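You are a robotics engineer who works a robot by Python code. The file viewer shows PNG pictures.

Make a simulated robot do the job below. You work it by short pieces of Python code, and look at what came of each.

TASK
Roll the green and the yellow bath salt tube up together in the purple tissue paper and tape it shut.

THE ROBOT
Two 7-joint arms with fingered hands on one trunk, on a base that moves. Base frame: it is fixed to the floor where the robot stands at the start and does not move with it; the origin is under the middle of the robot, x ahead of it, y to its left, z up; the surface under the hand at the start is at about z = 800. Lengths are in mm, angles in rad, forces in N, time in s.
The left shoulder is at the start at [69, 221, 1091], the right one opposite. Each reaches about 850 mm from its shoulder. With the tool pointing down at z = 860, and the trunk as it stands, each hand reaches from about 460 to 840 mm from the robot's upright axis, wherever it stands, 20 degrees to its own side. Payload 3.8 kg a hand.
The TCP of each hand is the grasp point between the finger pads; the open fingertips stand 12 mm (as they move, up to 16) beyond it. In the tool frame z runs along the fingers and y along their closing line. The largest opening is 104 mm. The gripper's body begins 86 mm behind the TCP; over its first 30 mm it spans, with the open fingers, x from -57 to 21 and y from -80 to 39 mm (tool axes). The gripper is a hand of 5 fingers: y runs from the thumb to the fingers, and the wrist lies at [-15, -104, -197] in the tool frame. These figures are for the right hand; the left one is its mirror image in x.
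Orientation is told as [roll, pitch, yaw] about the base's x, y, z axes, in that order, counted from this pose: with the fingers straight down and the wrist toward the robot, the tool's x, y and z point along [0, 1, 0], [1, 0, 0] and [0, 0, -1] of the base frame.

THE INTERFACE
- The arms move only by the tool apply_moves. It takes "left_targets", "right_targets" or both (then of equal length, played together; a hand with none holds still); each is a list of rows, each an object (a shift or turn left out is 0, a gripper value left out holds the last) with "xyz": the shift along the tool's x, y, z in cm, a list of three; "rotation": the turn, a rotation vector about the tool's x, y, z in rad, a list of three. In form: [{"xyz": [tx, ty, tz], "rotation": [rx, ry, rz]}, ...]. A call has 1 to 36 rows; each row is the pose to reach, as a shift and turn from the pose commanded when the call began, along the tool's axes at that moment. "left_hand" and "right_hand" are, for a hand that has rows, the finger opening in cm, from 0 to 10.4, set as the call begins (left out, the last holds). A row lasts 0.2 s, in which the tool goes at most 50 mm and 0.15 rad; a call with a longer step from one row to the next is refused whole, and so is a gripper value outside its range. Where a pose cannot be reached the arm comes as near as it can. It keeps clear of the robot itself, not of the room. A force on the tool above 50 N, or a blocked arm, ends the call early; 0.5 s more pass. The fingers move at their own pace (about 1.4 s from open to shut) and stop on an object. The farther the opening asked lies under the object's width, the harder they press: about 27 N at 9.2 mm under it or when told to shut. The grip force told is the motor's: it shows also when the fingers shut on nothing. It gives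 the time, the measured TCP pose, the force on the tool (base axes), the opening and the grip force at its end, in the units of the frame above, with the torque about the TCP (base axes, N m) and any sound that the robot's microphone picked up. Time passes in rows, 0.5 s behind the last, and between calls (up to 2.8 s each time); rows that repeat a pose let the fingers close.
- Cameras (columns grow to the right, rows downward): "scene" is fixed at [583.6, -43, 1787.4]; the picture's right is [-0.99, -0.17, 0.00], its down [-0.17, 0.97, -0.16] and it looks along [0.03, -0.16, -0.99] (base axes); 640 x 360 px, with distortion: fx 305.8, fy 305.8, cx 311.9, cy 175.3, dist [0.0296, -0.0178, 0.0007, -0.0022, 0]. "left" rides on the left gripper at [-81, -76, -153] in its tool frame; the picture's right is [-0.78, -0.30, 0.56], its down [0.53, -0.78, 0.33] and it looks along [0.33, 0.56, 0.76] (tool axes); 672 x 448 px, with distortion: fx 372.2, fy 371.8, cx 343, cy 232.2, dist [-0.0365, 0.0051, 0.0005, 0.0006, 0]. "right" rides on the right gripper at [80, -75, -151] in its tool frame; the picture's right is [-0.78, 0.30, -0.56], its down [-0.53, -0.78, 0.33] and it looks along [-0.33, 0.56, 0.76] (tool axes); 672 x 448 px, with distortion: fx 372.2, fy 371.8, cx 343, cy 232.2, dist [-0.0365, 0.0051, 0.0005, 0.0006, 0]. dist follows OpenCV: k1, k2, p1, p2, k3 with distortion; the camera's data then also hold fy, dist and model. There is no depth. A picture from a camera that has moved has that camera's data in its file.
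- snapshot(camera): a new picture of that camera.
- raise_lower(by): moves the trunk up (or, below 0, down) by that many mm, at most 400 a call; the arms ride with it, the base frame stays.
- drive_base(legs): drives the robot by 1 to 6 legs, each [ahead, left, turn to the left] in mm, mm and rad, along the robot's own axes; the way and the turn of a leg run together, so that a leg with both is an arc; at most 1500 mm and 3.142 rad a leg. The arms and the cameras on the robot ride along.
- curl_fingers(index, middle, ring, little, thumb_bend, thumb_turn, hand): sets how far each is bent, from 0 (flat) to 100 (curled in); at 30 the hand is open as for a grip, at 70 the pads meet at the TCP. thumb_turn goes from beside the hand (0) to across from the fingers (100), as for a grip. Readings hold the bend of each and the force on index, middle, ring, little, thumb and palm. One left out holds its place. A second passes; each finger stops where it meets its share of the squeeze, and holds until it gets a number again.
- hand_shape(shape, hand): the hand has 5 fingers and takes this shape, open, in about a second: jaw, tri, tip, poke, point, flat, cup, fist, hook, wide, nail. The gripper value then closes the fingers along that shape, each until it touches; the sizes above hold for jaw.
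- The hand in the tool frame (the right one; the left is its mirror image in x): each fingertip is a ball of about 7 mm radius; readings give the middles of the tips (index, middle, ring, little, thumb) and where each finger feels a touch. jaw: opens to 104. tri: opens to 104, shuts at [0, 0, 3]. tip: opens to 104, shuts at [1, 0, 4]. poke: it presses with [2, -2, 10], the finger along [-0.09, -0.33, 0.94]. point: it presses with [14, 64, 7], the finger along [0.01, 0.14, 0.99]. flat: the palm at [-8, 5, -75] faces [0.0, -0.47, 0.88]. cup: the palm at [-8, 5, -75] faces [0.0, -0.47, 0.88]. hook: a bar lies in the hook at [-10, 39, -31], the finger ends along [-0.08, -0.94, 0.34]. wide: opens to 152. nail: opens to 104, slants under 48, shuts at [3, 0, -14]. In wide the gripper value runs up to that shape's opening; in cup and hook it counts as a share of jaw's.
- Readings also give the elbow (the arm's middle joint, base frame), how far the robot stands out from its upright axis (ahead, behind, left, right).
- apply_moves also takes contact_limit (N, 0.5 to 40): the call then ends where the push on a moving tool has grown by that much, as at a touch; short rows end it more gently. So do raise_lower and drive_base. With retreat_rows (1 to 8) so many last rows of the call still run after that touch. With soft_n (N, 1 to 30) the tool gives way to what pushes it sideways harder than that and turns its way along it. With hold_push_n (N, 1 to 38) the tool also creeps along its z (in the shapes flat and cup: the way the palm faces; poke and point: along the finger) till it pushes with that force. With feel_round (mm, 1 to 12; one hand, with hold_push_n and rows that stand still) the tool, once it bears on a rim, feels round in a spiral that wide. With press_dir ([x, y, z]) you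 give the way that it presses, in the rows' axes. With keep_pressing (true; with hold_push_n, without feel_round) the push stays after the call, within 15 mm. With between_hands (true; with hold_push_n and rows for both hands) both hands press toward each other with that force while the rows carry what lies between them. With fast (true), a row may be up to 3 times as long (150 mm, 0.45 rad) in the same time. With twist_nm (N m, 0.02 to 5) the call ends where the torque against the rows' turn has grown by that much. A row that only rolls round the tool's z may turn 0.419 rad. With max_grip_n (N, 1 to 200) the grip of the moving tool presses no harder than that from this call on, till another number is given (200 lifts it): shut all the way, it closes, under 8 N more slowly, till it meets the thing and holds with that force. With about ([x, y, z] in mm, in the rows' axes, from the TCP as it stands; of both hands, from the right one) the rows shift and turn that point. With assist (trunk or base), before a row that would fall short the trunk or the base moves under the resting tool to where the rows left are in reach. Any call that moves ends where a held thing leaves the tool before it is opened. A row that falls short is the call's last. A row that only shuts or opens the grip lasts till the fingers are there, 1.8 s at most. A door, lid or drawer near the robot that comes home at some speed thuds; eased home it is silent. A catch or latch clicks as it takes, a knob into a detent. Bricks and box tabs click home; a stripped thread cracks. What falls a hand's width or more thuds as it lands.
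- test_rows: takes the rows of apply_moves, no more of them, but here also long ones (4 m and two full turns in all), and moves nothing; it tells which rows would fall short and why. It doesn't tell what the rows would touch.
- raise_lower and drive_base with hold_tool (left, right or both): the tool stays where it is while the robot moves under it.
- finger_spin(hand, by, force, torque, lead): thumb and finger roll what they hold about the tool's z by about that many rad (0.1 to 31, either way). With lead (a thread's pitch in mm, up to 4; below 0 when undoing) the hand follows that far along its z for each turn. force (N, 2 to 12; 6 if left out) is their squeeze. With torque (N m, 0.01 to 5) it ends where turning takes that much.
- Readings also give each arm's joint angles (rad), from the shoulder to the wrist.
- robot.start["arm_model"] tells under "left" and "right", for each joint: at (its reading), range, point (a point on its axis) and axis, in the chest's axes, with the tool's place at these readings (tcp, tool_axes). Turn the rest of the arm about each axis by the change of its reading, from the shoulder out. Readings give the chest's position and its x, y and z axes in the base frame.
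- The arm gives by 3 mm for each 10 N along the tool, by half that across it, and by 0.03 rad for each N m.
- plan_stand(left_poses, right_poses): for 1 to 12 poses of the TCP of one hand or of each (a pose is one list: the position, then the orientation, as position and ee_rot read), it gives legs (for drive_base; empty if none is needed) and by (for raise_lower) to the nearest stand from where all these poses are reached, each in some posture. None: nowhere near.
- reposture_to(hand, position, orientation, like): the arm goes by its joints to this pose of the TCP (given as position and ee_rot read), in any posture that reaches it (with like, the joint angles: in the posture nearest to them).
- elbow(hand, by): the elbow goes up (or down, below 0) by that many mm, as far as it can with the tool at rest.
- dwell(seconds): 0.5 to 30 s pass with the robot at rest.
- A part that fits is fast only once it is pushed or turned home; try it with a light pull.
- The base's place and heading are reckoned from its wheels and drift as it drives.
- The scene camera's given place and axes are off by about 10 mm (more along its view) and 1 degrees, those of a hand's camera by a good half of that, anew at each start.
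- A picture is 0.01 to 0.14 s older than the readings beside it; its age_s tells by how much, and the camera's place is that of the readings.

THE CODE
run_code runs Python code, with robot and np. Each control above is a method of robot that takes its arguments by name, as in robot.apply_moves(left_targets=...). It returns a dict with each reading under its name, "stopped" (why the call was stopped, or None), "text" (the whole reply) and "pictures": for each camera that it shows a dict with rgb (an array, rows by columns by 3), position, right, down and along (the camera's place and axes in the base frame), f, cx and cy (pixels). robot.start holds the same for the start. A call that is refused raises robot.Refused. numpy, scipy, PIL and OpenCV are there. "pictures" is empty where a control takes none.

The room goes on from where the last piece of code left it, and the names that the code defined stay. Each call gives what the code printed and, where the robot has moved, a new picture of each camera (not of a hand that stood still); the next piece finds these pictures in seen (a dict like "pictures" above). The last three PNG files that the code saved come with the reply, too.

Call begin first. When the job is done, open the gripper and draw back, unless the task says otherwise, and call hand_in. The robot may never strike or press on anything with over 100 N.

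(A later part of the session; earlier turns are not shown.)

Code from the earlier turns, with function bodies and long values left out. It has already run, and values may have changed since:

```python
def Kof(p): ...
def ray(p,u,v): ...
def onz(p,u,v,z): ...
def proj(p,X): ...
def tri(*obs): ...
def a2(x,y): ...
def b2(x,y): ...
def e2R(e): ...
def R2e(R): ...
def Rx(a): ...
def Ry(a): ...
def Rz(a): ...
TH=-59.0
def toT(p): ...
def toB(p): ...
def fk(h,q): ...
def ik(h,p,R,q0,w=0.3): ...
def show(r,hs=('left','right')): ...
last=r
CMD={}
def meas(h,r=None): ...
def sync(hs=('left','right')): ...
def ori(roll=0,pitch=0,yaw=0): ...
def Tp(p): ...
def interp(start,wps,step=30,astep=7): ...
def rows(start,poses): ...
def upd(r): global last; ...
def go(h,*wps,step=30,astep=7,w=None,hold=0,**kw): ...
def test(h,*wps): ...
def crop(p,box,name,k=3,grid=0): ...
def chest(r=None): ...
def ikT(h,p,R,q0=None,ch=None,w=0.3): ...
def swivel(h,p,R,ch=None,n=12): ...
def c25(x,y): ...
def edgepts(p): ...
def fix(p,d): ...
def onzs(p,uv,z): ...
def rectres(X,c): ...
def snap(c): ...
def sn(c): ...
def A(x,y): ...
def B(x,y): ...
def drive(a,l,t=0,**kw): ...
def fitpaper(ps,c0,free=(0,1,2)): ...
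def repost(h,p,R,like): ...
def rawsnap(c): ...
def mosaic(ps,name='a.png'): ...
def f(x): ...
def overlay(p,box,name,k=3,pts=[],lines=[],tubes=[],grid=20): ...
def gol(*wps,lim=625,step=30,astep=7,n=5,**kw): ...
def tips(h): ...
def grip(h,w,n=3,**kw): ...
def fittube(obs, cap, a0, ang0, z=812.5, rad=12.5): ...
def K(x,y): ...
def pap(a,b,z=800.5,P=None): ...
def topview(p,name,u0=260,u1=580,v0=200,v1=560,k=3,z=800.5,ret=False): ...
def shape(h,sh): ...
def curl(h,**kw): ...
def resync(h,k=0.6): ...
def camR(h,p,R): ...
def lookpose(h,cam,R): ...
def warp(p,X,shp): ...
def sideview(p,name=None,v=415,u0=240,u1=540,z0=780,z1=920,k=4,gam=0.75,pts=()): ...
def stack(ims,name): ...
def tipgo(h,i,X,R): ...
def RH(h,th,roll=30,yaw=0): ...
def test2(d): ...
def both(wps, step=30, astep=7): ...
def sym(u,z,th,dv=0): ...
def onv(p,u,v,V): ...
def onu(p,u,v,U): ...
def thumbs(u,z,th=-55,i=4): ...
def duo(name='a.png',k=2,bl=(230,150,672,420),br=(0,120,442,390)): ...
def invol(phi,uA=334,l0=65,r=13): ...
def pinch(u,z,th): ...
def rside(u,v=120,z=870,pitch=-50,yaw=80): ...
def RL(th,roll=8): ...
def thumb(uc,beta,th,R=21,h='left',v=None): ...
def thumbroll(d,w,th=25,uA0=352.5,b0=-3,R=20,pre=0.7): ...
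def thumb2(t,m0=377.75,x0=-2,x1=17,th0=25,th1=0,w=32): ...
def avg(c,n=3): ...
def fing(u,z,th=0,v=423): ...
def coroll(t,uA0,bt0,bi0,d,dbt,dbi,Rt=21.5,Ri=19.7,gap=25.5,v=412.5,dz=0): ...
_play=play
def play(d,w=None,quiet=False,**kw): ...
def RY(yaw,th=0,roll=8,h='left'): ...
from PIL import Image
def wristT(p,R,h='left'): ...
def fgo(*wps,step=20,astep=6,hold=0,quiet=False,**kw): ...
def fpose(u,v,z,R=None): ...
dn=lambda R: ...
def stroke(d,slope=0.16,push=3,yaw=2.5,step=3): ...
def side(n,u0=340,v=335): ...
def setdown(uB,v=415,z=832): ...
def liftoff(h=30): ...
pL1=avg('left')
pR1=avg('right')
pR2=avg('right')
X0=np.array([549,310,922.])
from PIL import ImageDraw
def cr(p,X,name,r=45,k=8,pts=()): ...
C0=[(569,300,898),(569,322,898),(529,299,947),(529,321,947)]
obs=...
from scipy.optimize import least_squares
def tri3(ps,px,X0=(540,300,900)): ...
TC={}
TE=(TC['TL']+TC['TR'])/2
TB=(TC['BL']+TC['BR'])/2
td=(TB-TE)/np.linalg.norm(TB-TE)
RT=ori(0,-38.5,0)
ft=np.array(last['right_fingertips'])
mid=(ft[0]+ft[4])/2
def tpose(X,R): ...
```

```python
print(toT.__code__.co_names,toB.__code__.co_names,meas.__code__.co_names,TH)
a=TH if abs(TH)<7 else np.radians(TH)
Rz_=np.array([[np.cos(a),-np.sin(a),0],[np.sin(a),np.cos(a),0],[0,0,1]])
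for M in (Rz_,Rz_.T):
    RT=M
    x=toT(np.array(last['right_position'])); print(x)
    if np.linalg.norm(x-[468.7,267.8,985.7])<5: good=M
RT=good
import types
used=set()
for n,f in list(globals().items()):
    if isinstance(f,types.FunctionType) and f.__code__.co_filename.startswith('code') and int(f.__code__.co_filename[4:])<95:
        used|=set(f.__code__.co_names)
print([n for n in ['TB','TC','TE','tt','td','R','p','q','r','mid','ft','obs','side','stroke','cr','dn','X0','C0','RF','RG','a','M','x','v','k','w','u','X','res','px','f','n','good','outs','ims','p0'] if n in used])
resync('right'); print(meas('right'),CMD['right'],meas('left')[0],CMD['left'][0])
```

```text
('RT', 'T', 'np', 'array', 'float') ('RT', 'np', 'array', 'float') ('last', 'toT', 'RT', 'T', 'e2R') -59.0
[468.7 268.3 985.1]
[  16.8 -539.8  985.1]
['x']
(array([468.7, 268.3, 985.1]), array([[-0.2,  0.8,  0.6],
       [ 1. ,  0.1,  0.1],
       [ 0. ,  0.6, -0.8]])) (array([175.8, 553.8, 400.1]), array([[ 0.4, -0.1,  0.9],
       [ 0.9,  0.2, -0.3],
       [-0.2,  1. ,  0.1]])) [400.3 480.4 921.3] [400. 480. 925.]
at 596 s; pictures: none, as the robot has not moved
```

```python
import dis
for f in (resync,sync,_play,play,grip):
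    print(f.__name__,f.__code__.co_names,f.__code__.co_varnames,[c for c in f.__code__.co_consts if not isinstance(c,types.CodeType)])
dis.dis(resync)
```

```text
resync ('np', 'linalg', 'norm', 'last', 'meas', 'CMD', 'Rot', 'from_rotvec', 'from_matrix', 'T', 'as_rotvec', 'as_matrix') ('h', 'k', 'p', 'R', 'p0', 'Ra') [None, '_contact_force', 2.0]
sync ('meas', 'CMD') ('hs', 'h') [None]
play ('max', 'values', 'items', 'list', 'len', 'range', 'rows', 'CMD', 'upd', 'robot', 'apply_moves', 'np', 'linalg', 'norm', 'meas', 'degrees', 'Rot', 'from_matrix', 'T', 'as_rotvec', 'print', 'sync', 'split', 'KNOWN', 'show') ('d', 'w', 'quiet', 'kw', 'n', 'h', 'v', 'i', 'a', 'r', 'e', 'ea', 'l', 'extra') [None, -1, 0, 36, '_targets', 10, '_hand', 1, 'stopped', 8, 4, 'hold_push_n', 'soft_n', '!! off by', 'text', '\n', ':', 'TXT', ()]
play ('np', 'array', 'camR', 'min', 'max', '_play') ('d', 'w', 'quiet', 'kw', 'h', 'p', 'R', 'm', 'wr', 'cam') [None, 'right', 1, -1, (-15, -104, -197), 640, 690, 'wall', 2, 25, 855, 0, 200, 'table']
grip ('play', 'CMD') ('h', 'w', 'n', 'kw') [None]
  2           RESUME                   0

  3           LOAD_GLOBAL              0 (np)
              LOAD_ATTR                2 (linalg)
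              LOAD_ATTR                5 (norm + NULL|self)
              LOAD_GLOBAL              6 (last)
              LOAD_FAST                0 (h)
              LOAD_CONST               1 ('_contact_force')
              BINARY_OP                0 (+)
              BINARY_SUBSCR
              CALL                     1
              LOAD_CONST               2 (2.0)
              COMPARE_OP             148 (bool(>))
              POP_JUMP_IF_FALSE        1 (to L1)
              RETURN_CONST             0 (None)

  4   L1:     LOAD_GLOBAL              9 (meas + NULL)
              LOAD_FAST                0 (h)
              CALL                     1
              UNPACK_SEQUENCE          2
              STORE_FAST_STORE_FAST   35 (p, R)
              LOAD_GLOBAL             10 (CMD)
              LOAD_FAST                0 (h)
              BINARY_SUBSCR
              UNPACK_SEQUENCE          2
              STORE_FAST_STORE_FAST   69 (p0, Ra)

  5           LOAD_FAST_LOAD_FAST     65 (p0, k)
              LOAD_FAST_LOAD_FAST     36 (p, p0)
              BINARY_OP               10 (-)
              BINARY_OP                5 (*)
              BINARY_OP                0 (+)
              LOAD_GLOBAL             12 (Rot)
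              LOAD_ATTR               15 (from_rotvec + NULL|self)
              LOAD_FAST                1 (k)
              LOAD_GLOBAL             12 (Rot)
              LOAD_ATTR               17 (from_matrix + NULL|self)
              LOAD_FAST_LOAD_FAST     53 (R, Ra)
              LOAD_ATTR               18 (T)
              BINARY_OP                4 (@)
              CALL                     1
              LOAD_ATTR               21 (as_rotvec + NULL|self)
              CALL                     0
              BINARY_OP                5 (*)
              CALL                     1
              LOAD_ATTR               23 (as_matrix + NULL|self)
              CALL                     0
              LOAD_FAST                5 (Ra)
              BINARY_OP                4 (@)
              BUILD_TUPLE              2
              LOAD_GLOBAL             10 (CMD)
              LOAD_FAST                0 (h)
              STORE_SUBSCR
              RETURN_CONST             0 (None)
at 596 s; pictures: none, as the robot has not moved
```

```python
sync(['right']); print(CMD['right'][0])
RTP=ori(0,-38.5,0)
def tpose(X,R): return (np.array(X)-R@np.array([0,0,3.6]),R)
go('right',tpose(TE-40*td,RTP))
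go('right',tpose(TE-12*td,RTP),step=10)
pR3=avg('right'); pL3=avg('left')
print(tips('right')[[0,4]])
cr(pR3,TE,'b.png',r=70,k=5,pts=list(TC.values())+list(tips('right')[[0,4]])); cr(pL3,TE+[0,0,-15],'a.png',r=50,k=7,pts=list(TC.values())+list(tips('right')[[0,4]]))
```

```text
[468.7 268.3 985.1]
t 596.9 stopped: None | base [148.5, 270.4, -1.043] chest [163.9, 248.6, 1099.3]
  right T [509.1 301.7 958.1] rpy [ -0.2 -38.4   0.4] F [ 0.7 -0.1 -0.4] w 28.5 gf 0.1 ff [0.1, 0.0, 0.0, 0.0, 0.0, 0.0] elb [170.   -2.1 975.1] q [1.319, 0.257, -1.183, 1.641, -0.094, -1.316, 1.21]
t 598.0 stopped: None | base [148.4, 270.4, -1.043] chest [163.9, 248.5, 1099.3]
  right T [527.2 302.5 936.7] rpy [ -0.3 -38.6   0.4] F [-0.2  0.2  0.3] w 28.5 gf 0.2 ff [0.0, 0.1, 0.0, 0.0, 0.0, 0.1] elb [168.3   3.  965.6] q [1.299, 0.237, -1.194, 1.553, -0.127, -1.239, 1.236]
[[547.7 302.1 947.9]
 [511.6 302.4 920.2]]
at 598 s; pictures: scene, right, b.png, a.png
```

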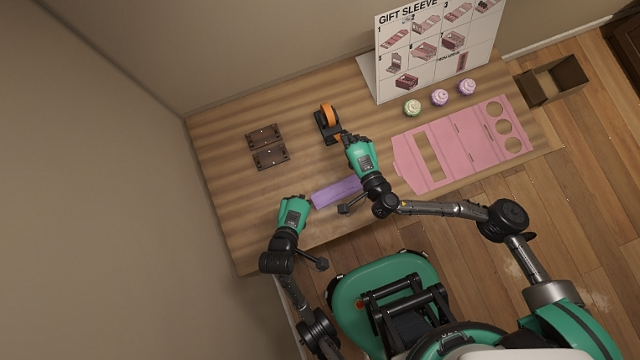

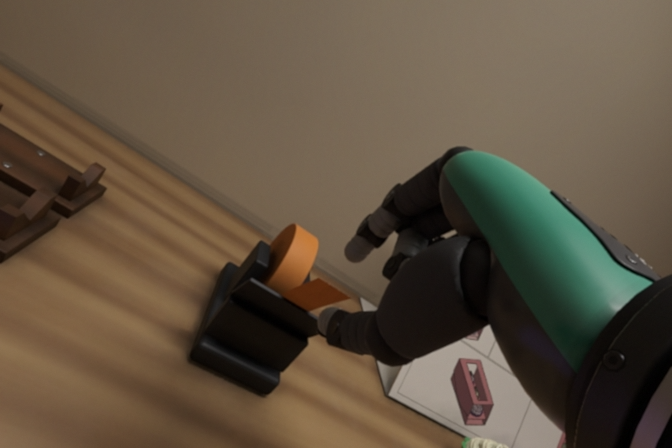

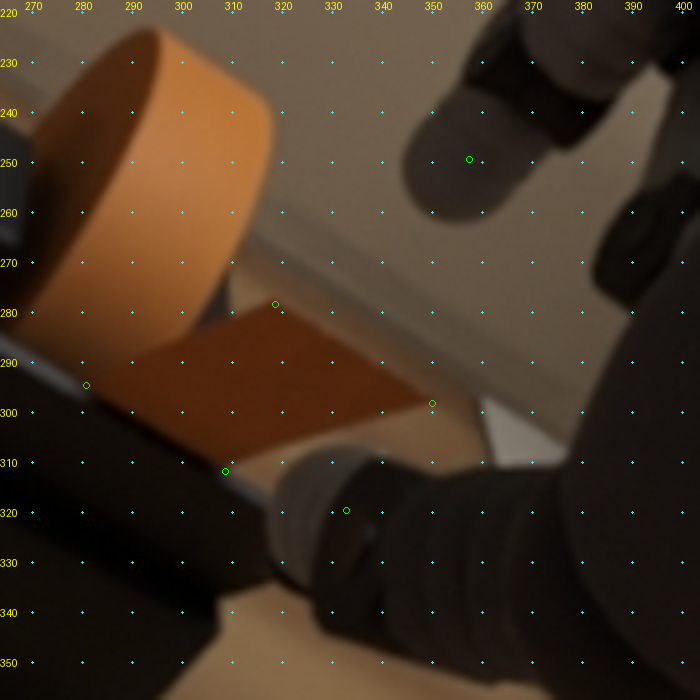

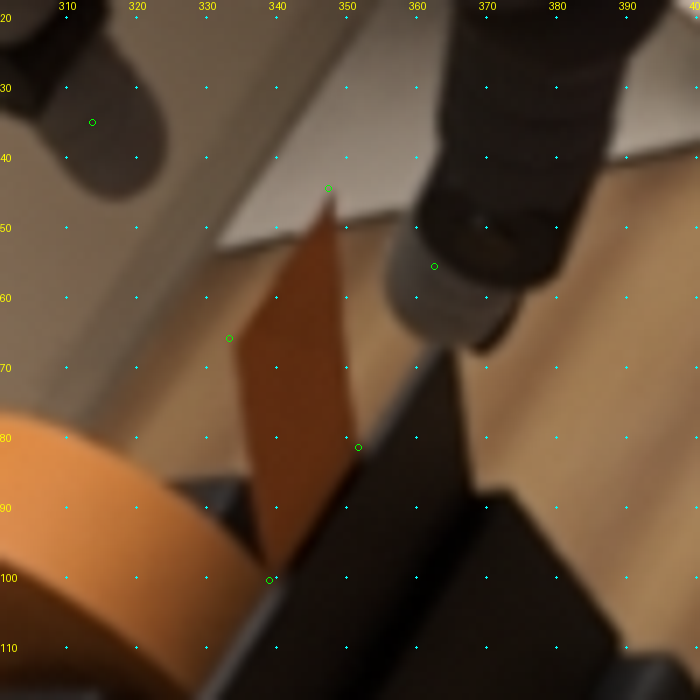

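```python
go('right',tpose(TE+9*td,RTP),step=7)
grip('right',14)
grip('right',6,max_grip_n=10)
print(tips('right')[[0,4]])
grip('right',0,n=5,max_grip_n=10)
print(tips('right')[[0,4]],last['right_finger forces'],last.get('right_touch'))
pR3=avg('right'); pL3=avg('left')
cr(pR3,TE,'b.png',r=70,k=5,pts=list(TC.values())+list(tips('right')[[0,4]])); cr(pL3,TE+[0,0,-15],'a.png',r=50,k=7,pts=list(TC.values())+list(tips('right')[[0,4]]))
```

```text
t 599.1 stopped: None | base [148.4, 270.4, -1.043] chest [163.9, 248.5, 1099.3]
  right T [539.3 302.3 920.4] rpy [ -0.4 -38.6   0.4] F [ 0.2  0.2 -0.3] w 28.5 gf 0.0 ff [0.0, 0.0, 0.0, 0.0, 0.1, 0.0] elb [165.5   5.8 963.6] q [1.285, 0.222, -1.201, 1.487, -0.152, -1.185, 1.255]
t 600.2 stopped: None | base [148.4, 270.4, -1.043] chest [163.9, 248.4, 1099.3]
  right T [539.2 302.3 920.6] rpy [ -0.3 -38.6   0.4] F [-0.4  0.3  0.2] w 13.5 gf 0.1 ff [0.0, 0.0, 0.1, 0.1, 0.0, 0.0] elb [165.5   5.8 963.6] q [1.285, 0.222, -1.201, 1.489, -0.152, -1.185, 1.255]
t 601.7 stopped: None | base [148.4, 270.4, -1.043] chest [163.9, 248.4, 1099.3]
  right T [539.2 302.4 920.6] rpy [ -0.3 -38.6   0.4] F [-0.3  0.1 -0.2] w 5.6 gf 0.0 ff [0.0, 0.0, 0.0, 0.0, 0.1, 0.1] elb [165.5   5.8 963.6] q [1.285, 0.222, -1.201, 1.489, -0.152, -1.185, 1.255]
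[[551.7 302.6 923.5]
 [532.4 302.  911.3]]
t 603.4 stopped: None | base [148.4, 270.4, -1.043] chest [163.8, 248.5, 1099.3]
  right T [539.1 302.5 920.8] rpy [ -0.3 -38.6   0.4] F [0.4 0.1 0.5] w 0.1 gf 9.9 ff [0.0, 0.1, 0.0, 0.1, 0.0, 0.0] elb [165.5   5.8 963.6] q [1.286, 0.222, -1.201, 1.489, -0.152, -1.185, 1.255]
[[545.8 308.2 918.9]
 [537.5 302.7 914.6]] [0.0, 0.1, 0.0, 0.1, 0.0, 0.0] None
at 603 s; pictures: scene, right, b.png, a.png
```

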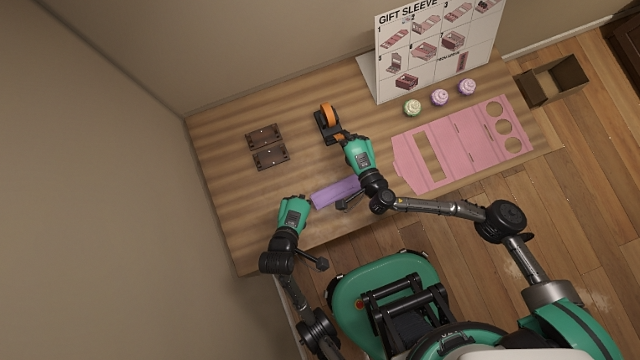

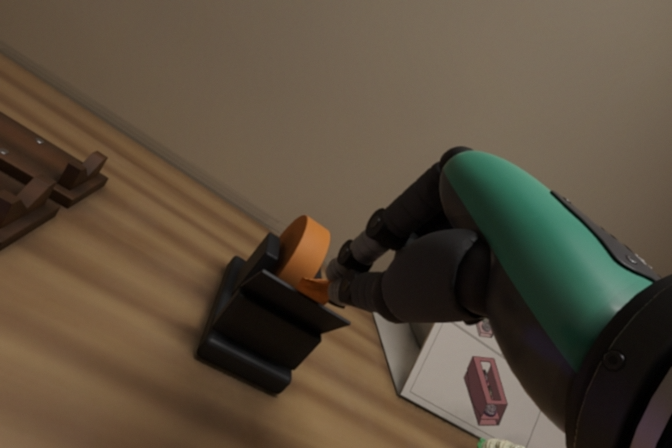

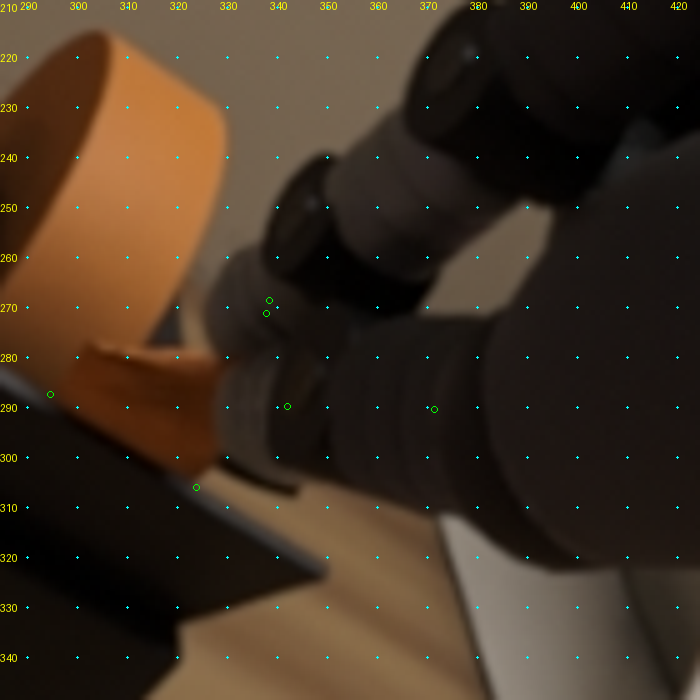

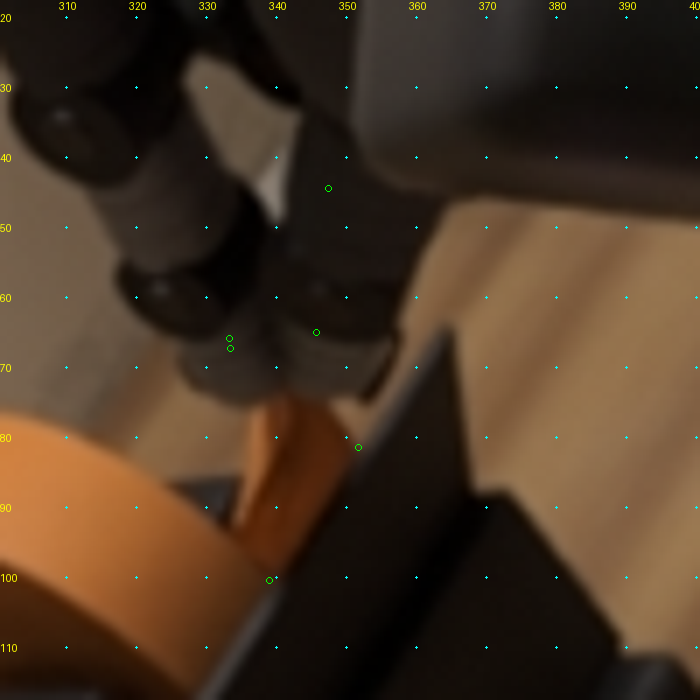

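```python
grip('right',8,n=4)
print(tips('right')[[0,4]])
cr(avg('left'),TE+[0,0,-15],'a0.png',r=50,k=7,pts=list(TC.values())+list(tips('right')[[0,4]]))
grip('right',0,n=6,max_grip_n=4)
print(tips('right')[[0,4]],last['right_fingertips'])
pR3=avg('right'); pL3=avg('left')
cr(pR3,TE,'b.png',r=70,k=5,pts=list(TC.values())+list(tips('right')[[0,4]])); cr(pL3,TE+[0,0,-15],'a.png',r=50,k=7,pts=list(TC.values())+list(tips('right')[[0,4]]))
```

```text
t 605.0 stopped: None | base [148.4, 270.4, -1.043] chest [163.9, 248.4, 1099.3]
  right T [539.2 302.4 920.6] rpy [ -0.3 -38.6   0.4] F [-0.1 -0.5 -0.3] w 8.3 gf 0.0 ff [0.0, 0.0, 0.1, 0.0, 0.1, 0.1] elb [165.5   5.8 963.6] q [1.285, 0.222, -1.201, 1.489, -0.152, -1.185, 1.255]
[[550.4 304.4 925.2]
 [531.7 301.9 911. ]]
t 606.7 stopped: None | base [148.4, 270.4, -1.043] chest [163.9, 248.4, 1099.3]
  right T [539.2 302.3 920.6] rpy [ -0.4 -38.6   0.4] F [ 0.2 -0.6  1.3] w 0.0 gf 4.4 ff [0.1, 0.1, 0.1, 0.0, 0.0, 0.1] elb [165.5   5.8 963.6] q [1.285, 0.222, -1.201, 1.489, -0.152, -1.185, 1.255]
[[545.8 303.3 920.7]
 [535.9 302.3 912.5]] [[1.0, 5.2, 4.0], [-9.4, -3.6, -53.8], [-24.3, -6.6, -62.0], [-36.4, -6.4, -66.6], [0.1, -7.6, 4.3]]
at 607 s; pictures: scene, a0.png, b.png, a.png
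```

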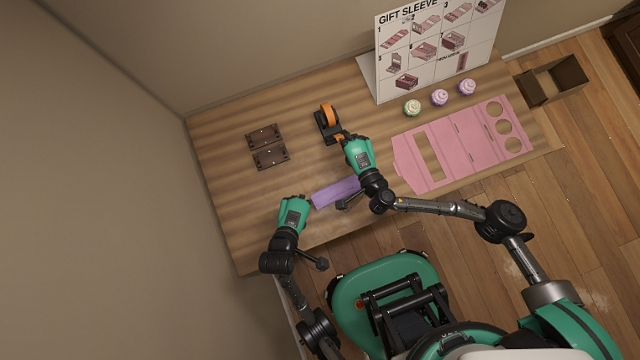

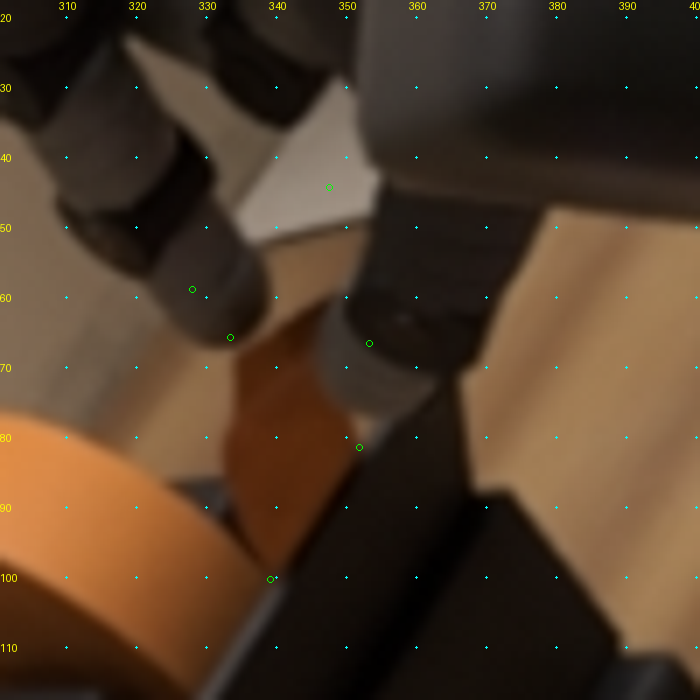

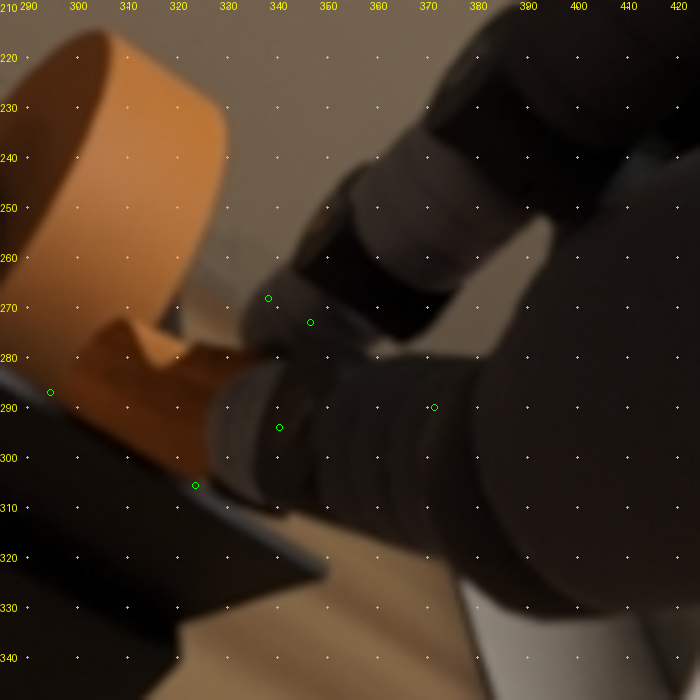

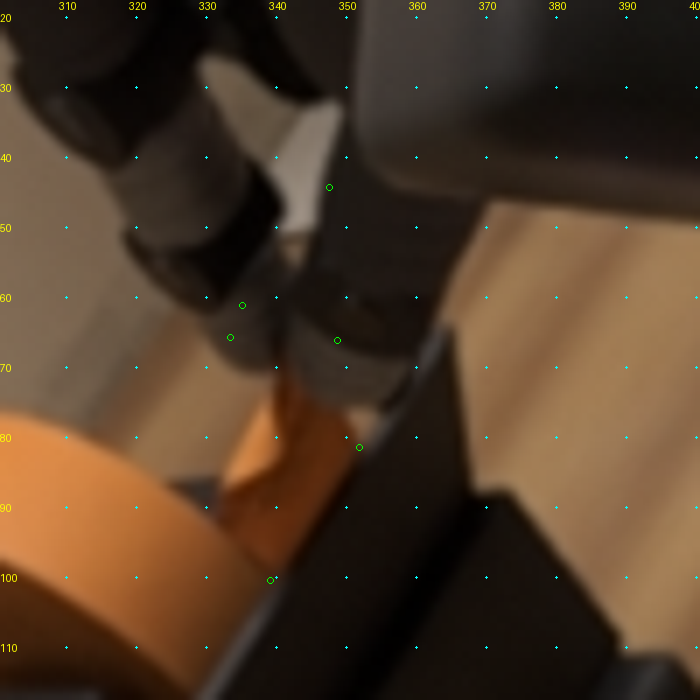

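```python
for i,s in enumerate((3,-5)):
    go('right',tpose(TE+s*td,RTP),step=2,hold=2)
    print(last['right_mean force'],last['right_fingertips'][0],last['right_fingertips'][4])
    im1=cr(snap('right'),TE,None,r=60,k=5); im2=cr(snap('left'),TE+[0,0,-15],None,r=50,k=6)
    W=Image.new('RGB',(1200,600)); W.paste(im1,(0,0)); W.paste(im2,(600,0)); W.save('a%d.png'%i)
```

```text
t 608.6 stopped: None | base [148.4, 270.4, -1.043] chest [162.8, 247.2, 1098.6]
  right T [536.6 301.4 922.7] rpy [ -0.4 -38.6   0.4] F [ 2.7 -1.2 -2.7] w 0.0 gf 4.0 ff [0.1, 0.0, 0.1, 0.0, 0.1, 0.0] elb [168.2   6.9 965. ] q [1.286, 0.227, -1.196, 1.508, -0.147, -1.201, 1.246]
[-0.05, -1.13, -1.21] [1.0, 5.2, 4.0] [0.1, -7.6, 4.3]
t 610.5 stopped: None | base [148.4, 270.4, -1.043] chest [162.6, 247.7, 1098.7]
  right T [529.9 302.  930.3] rpy [ -0.1 -38.6   0.3] F [ 0.3  0.5 -0.2] w 0.0 gf 4.2 ff [0.0, 0.1, 0.0, 0.1, 0.0, 0.0] elb [167.    6.5 966.8] q [1.288, 0.232, -1.189, 1.536, -0.14, -1.222, 1.234]
[-0.05, 0.11, 0.02] [2.3, 2.1, 3.5] [-0.4, -4.7, 4.3]
at 611 s; pictures: scene, right, a0.png, a1.png
```

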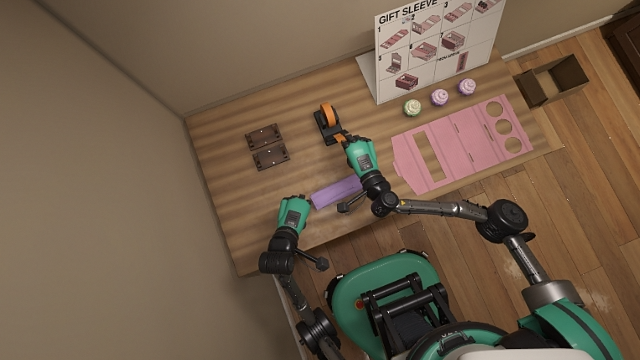

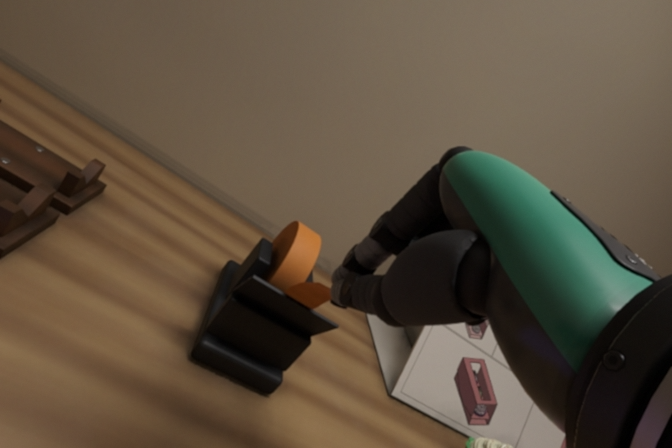

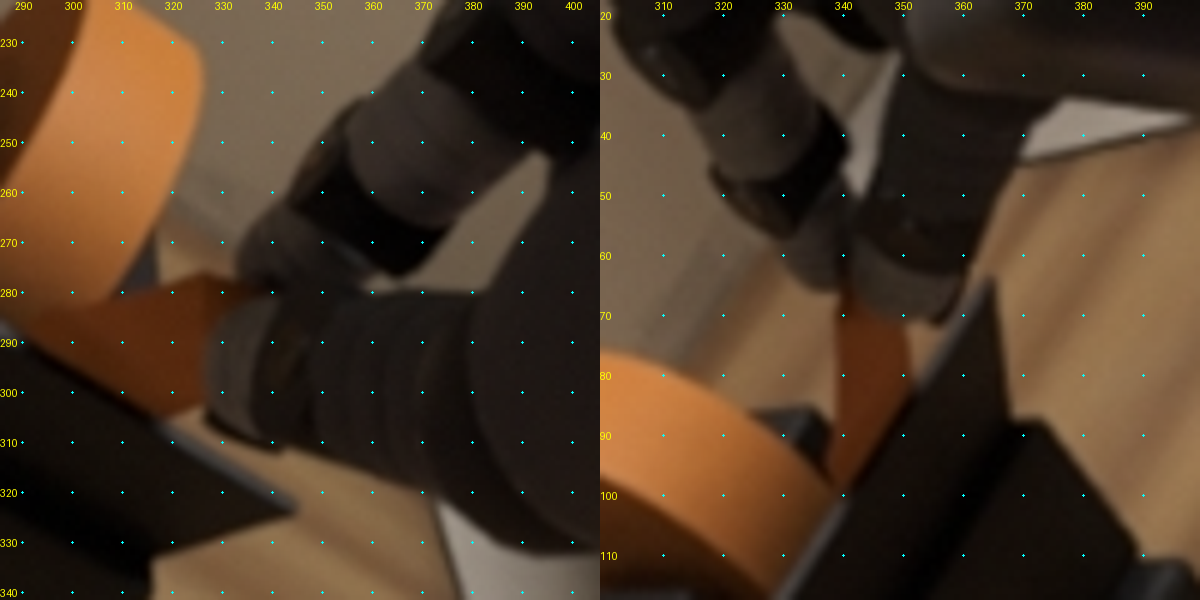

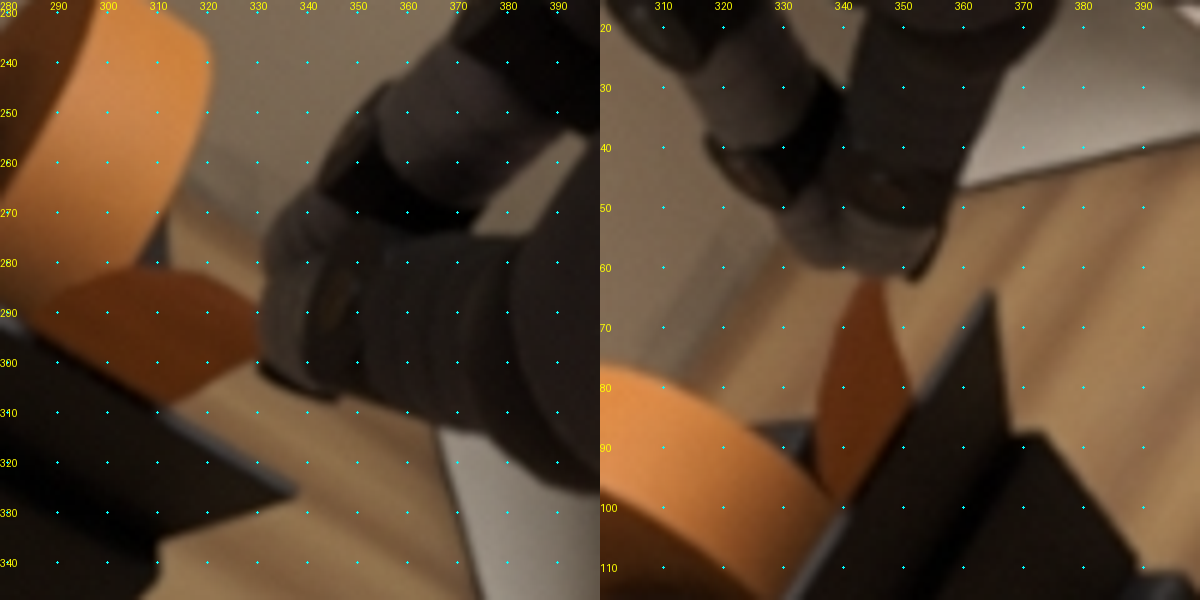

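```python
grip('right',30)
go('right',tpose(TE-30*td,RTP),step=7)
pR4=avg('right'); pL4=avg('left')
def two(pr,pl,name,pts=(),X=None,rr=50,rl=50):
    X=TE+[12,0,-15] if X is None else X
    im1=cr(pr,X,None,r=rr,k=300//rr,pts=pts); im2=cr(pl,X,None,r=rl,k=300//rl,pts=pts)
    W=Image.new('RGB',(1200,600)); W.paste(im1,(0,0)); W.paste(im2,(600,0)); W.save(name)
two(pR4,pL4,'a0.png',pts=list(TC.values()))
```

```text
t 614.3 stopped: None | base [148.4, 270.4, -1.043] chest [162.6, 247.7, 1098.7]
  right T [530.1 302.1 929.9] rpy [ -0.1 -38.6   0.3] F [ 1.2 -0.1  0.1] w 30.0 gf 0.0 ff [0.1, 0.1, 0.0, 0.0, 0.1, 0.0] elb [167.    6.5 966.8] q [1.288, 0.232, -1.189, 1.534, -0.14, -1.222, 1.236]
t 615.7 stopped: None | base [148.4, 270.4, -1.043] chest [162.7, 247.6, 1098.4]
  right T [515.9 303.9 951.7] rpy [ -0.2 -38.6   0.3] F [-0.3  0.7 -0.3] w 30.0 gf 0.1 ff [0.1, 0.0, 0.0, 0.0, 0.0, 0.0] elb [170.    0.5 967.8] q [1.309, 0.25, -1.183, 1.613, -0.108, -1.288, 1.215]
at 616 s; pictures: scene, right, a0.png
```

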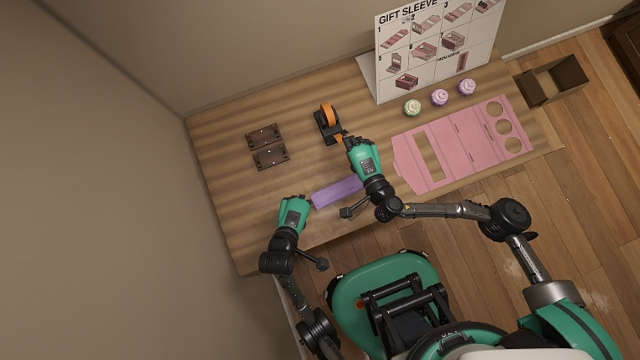

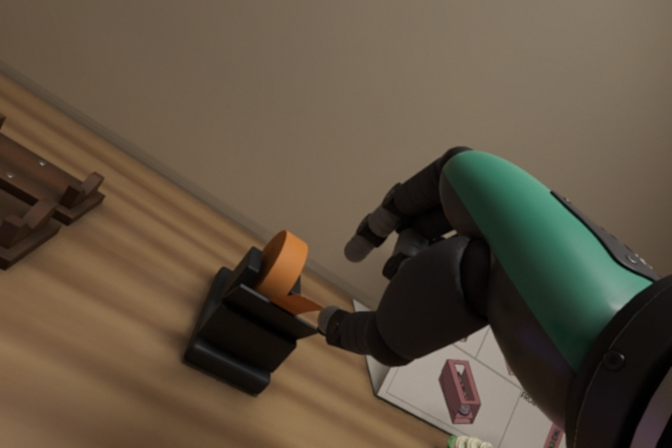

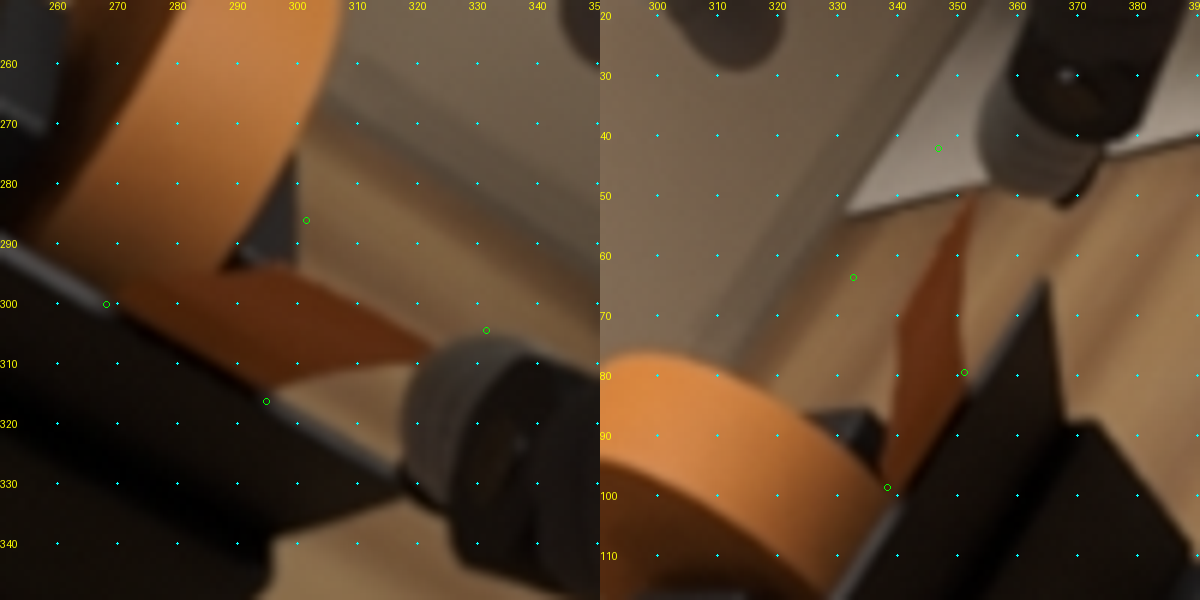

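```python
go('right',([470,230,950],ori(0,-40,45)))
pR5=avg('right'); pL5=avg('left')
two(pR5,pL5,'a0.png',pts=list(TC.values()))
```

```text
t 617.5 stopped: None | base [148.4, 270.5, -1.043] chest [163.5, 248.9, 1099.5]
  right T [470.2 229.  949.5] rpy [ -0.1 -40.2  45.2] F [-0.1  0.4 -0.5] w 30.0 gf 0.0 ff [0.0, 0.0, 0.1, 0.0, 0.0, 0.0] elb [ 106.5 -164.5 1055.3] q [1.592, 0.895, -1.511, 1.801, 0.883, -0.197, 0.569]
at 617 s; pictures: scene, right, a0.png
```

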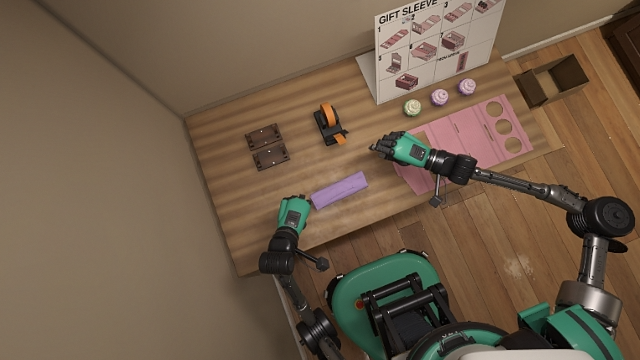

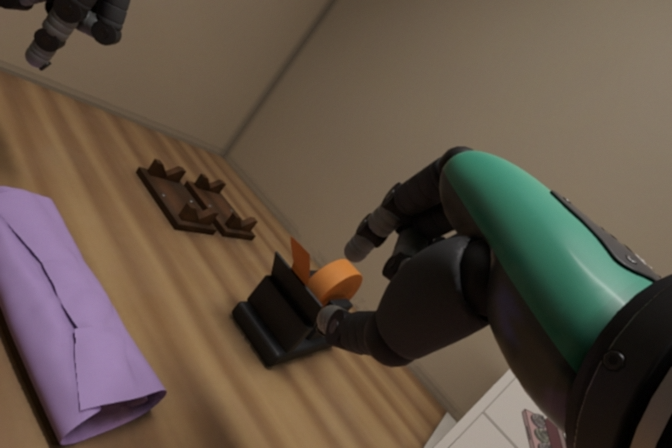

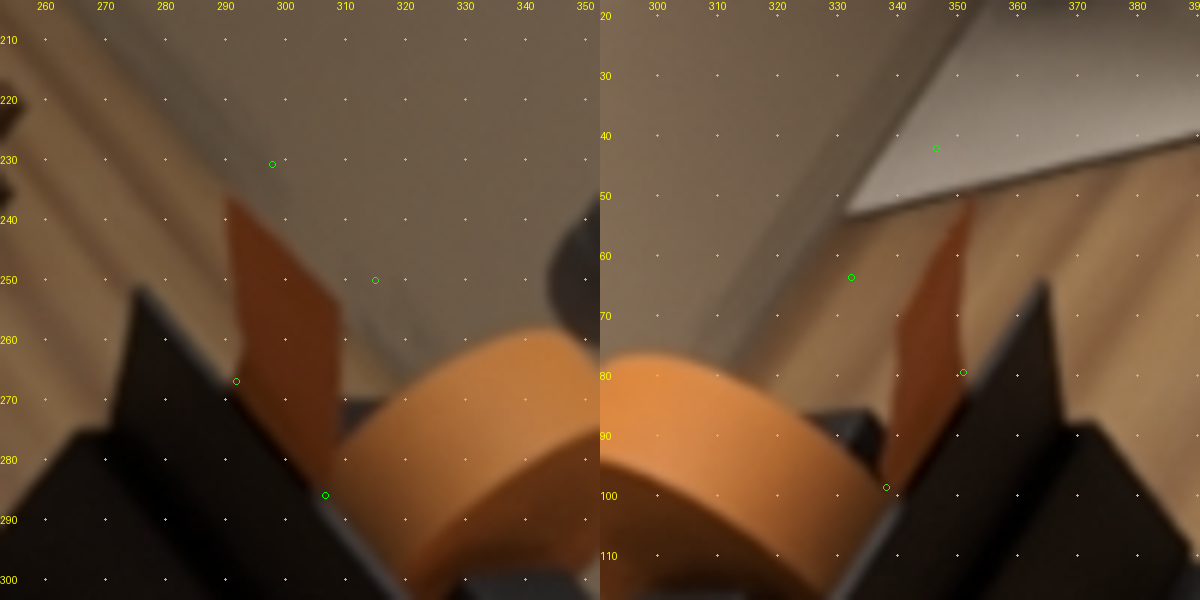

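```python
TLn,r1=tri3([pR5,pL5],[(290,235.5),(340.3,70.5)]); TRn,r2=tri3([pR5,pL5],[(309.3,254),(353,49.5)])
print(TLn,r1,TRn,r2)
TE2=(TLn+TRn)/2; td2=(TB-TE2); print(np.linalg.norm(td2)); td2/=np.linalg.norm(td2); print(td2, np.degrees(np.arctan2(td2[0],-td2[2])))
RTP2=ori(0,-45,0)
go('right',tpose(TE2-45*td2,RTP2))
go('right',tpose(TE2-12*td2,RTP2),step=10)
pR3=avg('right'); pL3=avg('left')
two(pR3,pL3,'a0.png',pts=[TLn,TRn,TC['BL'],TC['BR']]+list(tips('right')[[0,4]]),rr=60)
```

```text
[532.7 313.9 917.4] [-0.4  0.3 -0.4 -0.3] [534.3 291.1 918.1] [-1.2  0.8 -1.2 -0.9]
48.11117096623054
[ 0.7 -0.  -0.7] 46.102159651885735
t 619.3 stopped: None | base [148.4, 270.4, -1.043] chest [164.2, 247.4, 1099.1]
  right T [498.3 304.8 952. ] rpy [ -0.1 -45.4   0.2] F [0.3 0.7 0.6] w 30.0 gf 0.0 ff [0.0, 0.1, 0.0, 0.0, 0.1, 0.0] elb [148.1   2.5 929.1] q [1.14, 0.23, -1.101, 1.7, -0.36, -1.271, 1.187]
t 620.4 stopped: None | base [148.4, 270.4, -1.043] chest [163.3, 247.7, 1098.4]
  right T [519.8 303.4 928.5] rpy [ -0.2 -45.4   0.3] F [0.1 0.1 1.2] w 30.0 gf 0.1 ff [0.1, 0.0, 0.0, 0.1, 0.1, 0.0] elb [149.2   5.7 928.7] q [1.148, 0.22, -1.122, 1.592, -0.377, -1.185, 1.241]
at 620 s; pictures: scene, right, a0.png
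```

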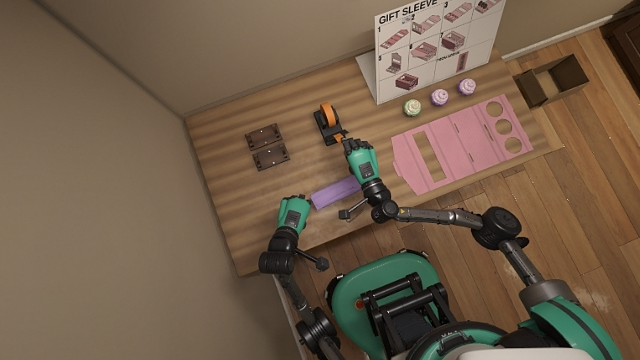

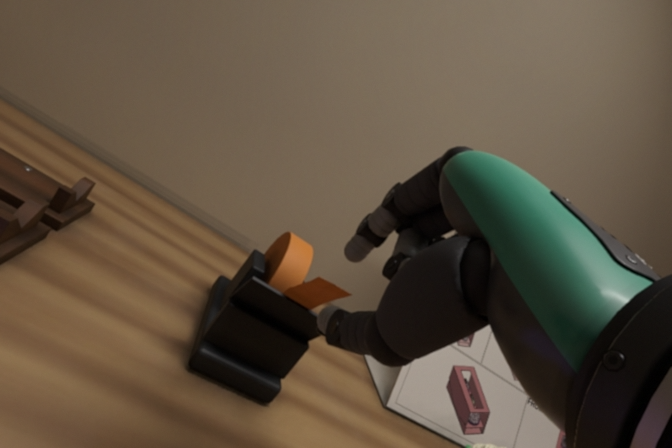

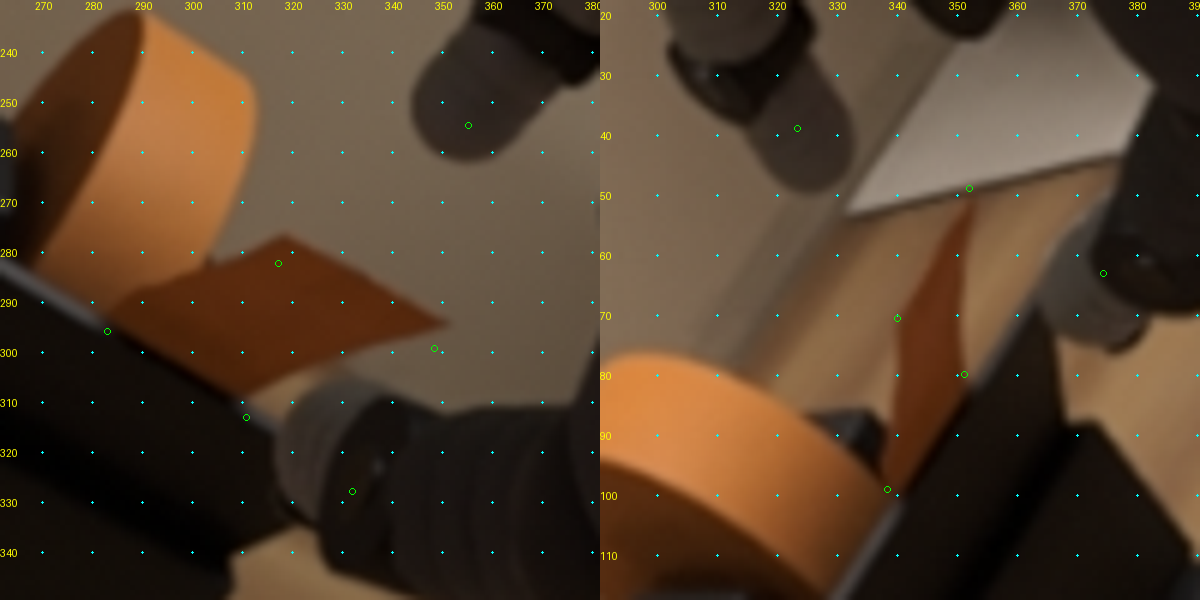

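```python
go('right',tpose(TE2+16*td2+[0.5,0,0.5],RTP2),step=7)
grip('right',14)
grip('right',6,max_grip_n=6.5)
print(last['right_fingertips'][0],last['right_fingertips'][4])
grip('right',0,n=6,max_grip_n=6.5)
print(tips('right')[[0,4]],last['right_fingertips'][0],last['right_fingertips'][4])
two(avg('right'),avg('left'),'a0.png',rr=60)
```

```text
t 621.7 stopped: None | base [148.4, 270.4, -1.043] chest [163.4, 247.7, 1098.4]
  right T [542.9 303.6 909.8] rpy [ -0.3 -45.3   0.4] F [-0.1 -0.3 -0.2] w 30.0 gf 0.0 ff [0.0, 0.0, 0.1, 0.1, 0.0, 0.0] elb [154.6  12.7 932.6] q [1.15, 0.192, -1.124, 1.477, -0.405, -1.105, 1.279]
t 623.2 stopped: None | base [148.4, 270.4, -1.043] chest [163.3, 247.7, 1098.4]
  right T [542.6 303.8 909.9] rpy [ -0.2 -45.3   0.4] F [-0.6  0.1 -0.3] w 15.0 gf 0.0 ff [0.0, 0.0, 0.0, 0.0, 0.1, 0.0] elb [154.6  12.7 932.6] q [1.15, 0.192, -1.124, 1.477, -0.405, -1.105, 1.279]
t 624.1 stopped: None | base [148.4, 270.4, -1.043] chest [163.3, 247.7, 1098.4]
  right T [542.6 303.8 909.9] rpy [ -0.2 -45.3   0.4] F [-0.  -0.2 -0.3] w 3.8 gf 0.1 ff [0.0, 0.0, 0.0, 0.0, 0.1, 0.0] elb [154.6  12.7 932.6] q [1.15, 0.192, -1.124, 1.477, -0.405, -1.105, 1.279]
[0.7, 9.5, 4.3] [0.4, -11.1, 3.2]
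t 625.8 stopped: None | base [148.4, 270.4, -1.043] chest [163.3, 247.7, 1098.4]
  right T [542.6 303.8 909.9] rpy [ -0.2 -45.3   0.4] F [-1.4  0.5  0. ] w 0.4 gf 6.4 ff [0.0, 0.0, 0.0, 0.1, 0.0, 0.1] elb [154.6  12.7 932.6] q [1.148, 0.192, -1.124, 1.477, -0.405, -1.105, 1.279]
[[548.  306.1 909.9]
 [540.  303.6 901.6]] [2.2, 3.8, 3.8] [-0.2, -7.7, 4.0]
at 626 s; pictures: scene, right, a0.png
```

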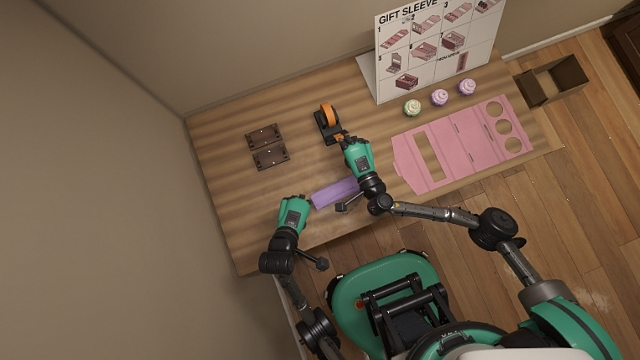

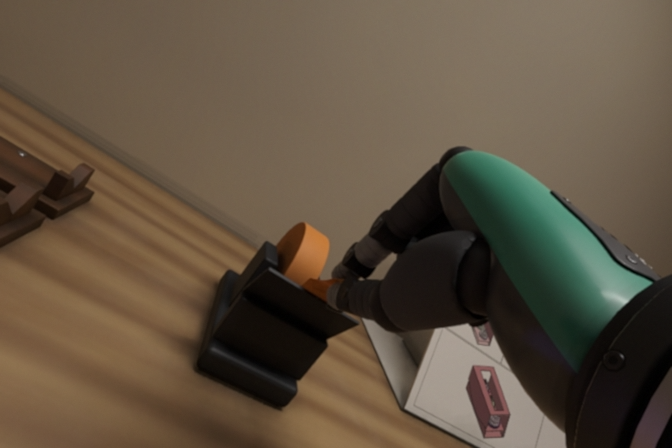

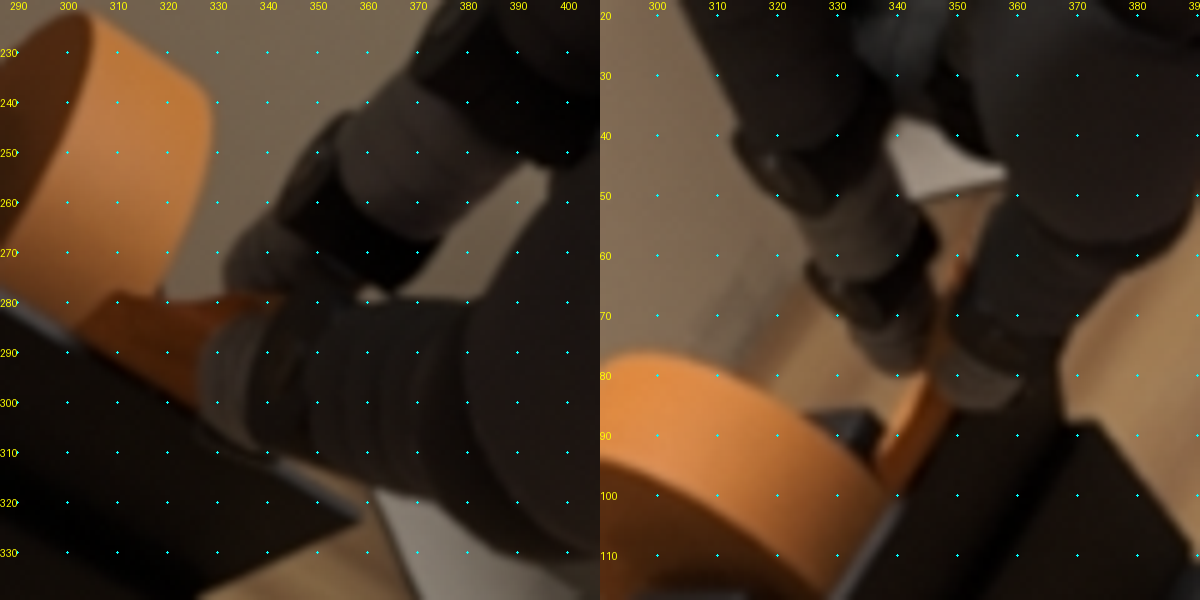

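```python
LIP=np.array([568.,302.5,884.4])
def pk(el,rad,pitch=-40):
    return tpose(LIP+rad*np.array([-np.cos(np.radians(el)),0,np.sin(np.radians(el))]),ori(0,pitch,0))
go('right',pk(60,31.5,-42),pk(80,31.5,-36),step=4,hold=3)
print(toT(last['right_mean force']),last['right_fingertips'][0],last['right_fingertips'][4])
two(snap('right'),snap('left'),'a0.png',rr=60)
for rad in (34,37):
    go('right',pk(85,rad,-34),step=1.5,hold=3)
    print(rad,toT(last['right_mean force']),last['right_fingertips'][0],last['right_fingertips'][4])
    two(snap('right'),snap('left'),'a%d.png'%rad,rr=60)
```

```text
t 627.8 stopped: None | base [148.4, 270.4, -1.043] chest [163.3, 247.7, 1098.4]
  right T [560.9 305.  919. ] rpy [  0.1 -36.2   0.2] F [-0.  -0.4 -0.5] w 0.4 gf 6.6 ff [0.0, 0.0, 0.0, 0.0, 0.0, 0.0] elb [162.8  29.7 951.2] q [1.229, 0.133, -1.052, 1.377, -0.166, -1.124, 1.117]
[ 0.   0.2 -0.1] [2.2, 3.8, 3.8] [-0.2, -7.7, 4.0]
t 629.1 stopped: None | base [148.4, 270.4, -1.043] chest [163.3, 247.7, 1098.4]
  right T [563.  302.3 921.5] rpy [ -0.1 -34.1   0.2] F [-0.5  0.8  0.3] w 0.4 gf 6.7 ff [0.0, 0.0, 0.0, 0.1, 0.0, 0.1] elb [167.5  31.2 955.2] q [1.248, 0.119, -1.037, 1.351, -0.117, -1.134, 1.08]
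34 [ 0.2 -0.2 -0.2] [2.2, 3.8, 3.8] [-0.2, -7.7, 4.0]
t 630.2 stopped: None | base [148.4, 270.4, -1.043] chest [163.6, 247.3, 1098.4]
  right T [562.8 302.5 923.6] rpy [ -0.1 -34.1   0.2] F [ 0.5 -0.1 -3. ] w 0.4 gf 6.1 ff [0.1, 0.0, 0.1, 0.0, 0.1, 0.0] elb [168.8  32.  954.5] q [1.25, 0.12, -1.033, 1.354, -0.113, -1.138, 1.075]
37 [ 0.2  0.5 -2.6] [2.2, 3.8, 3.8] [-0.2, -7.7, 4.0]
at 630 s; pictures: scene, right, a0.png, a34.png, a37.png
```

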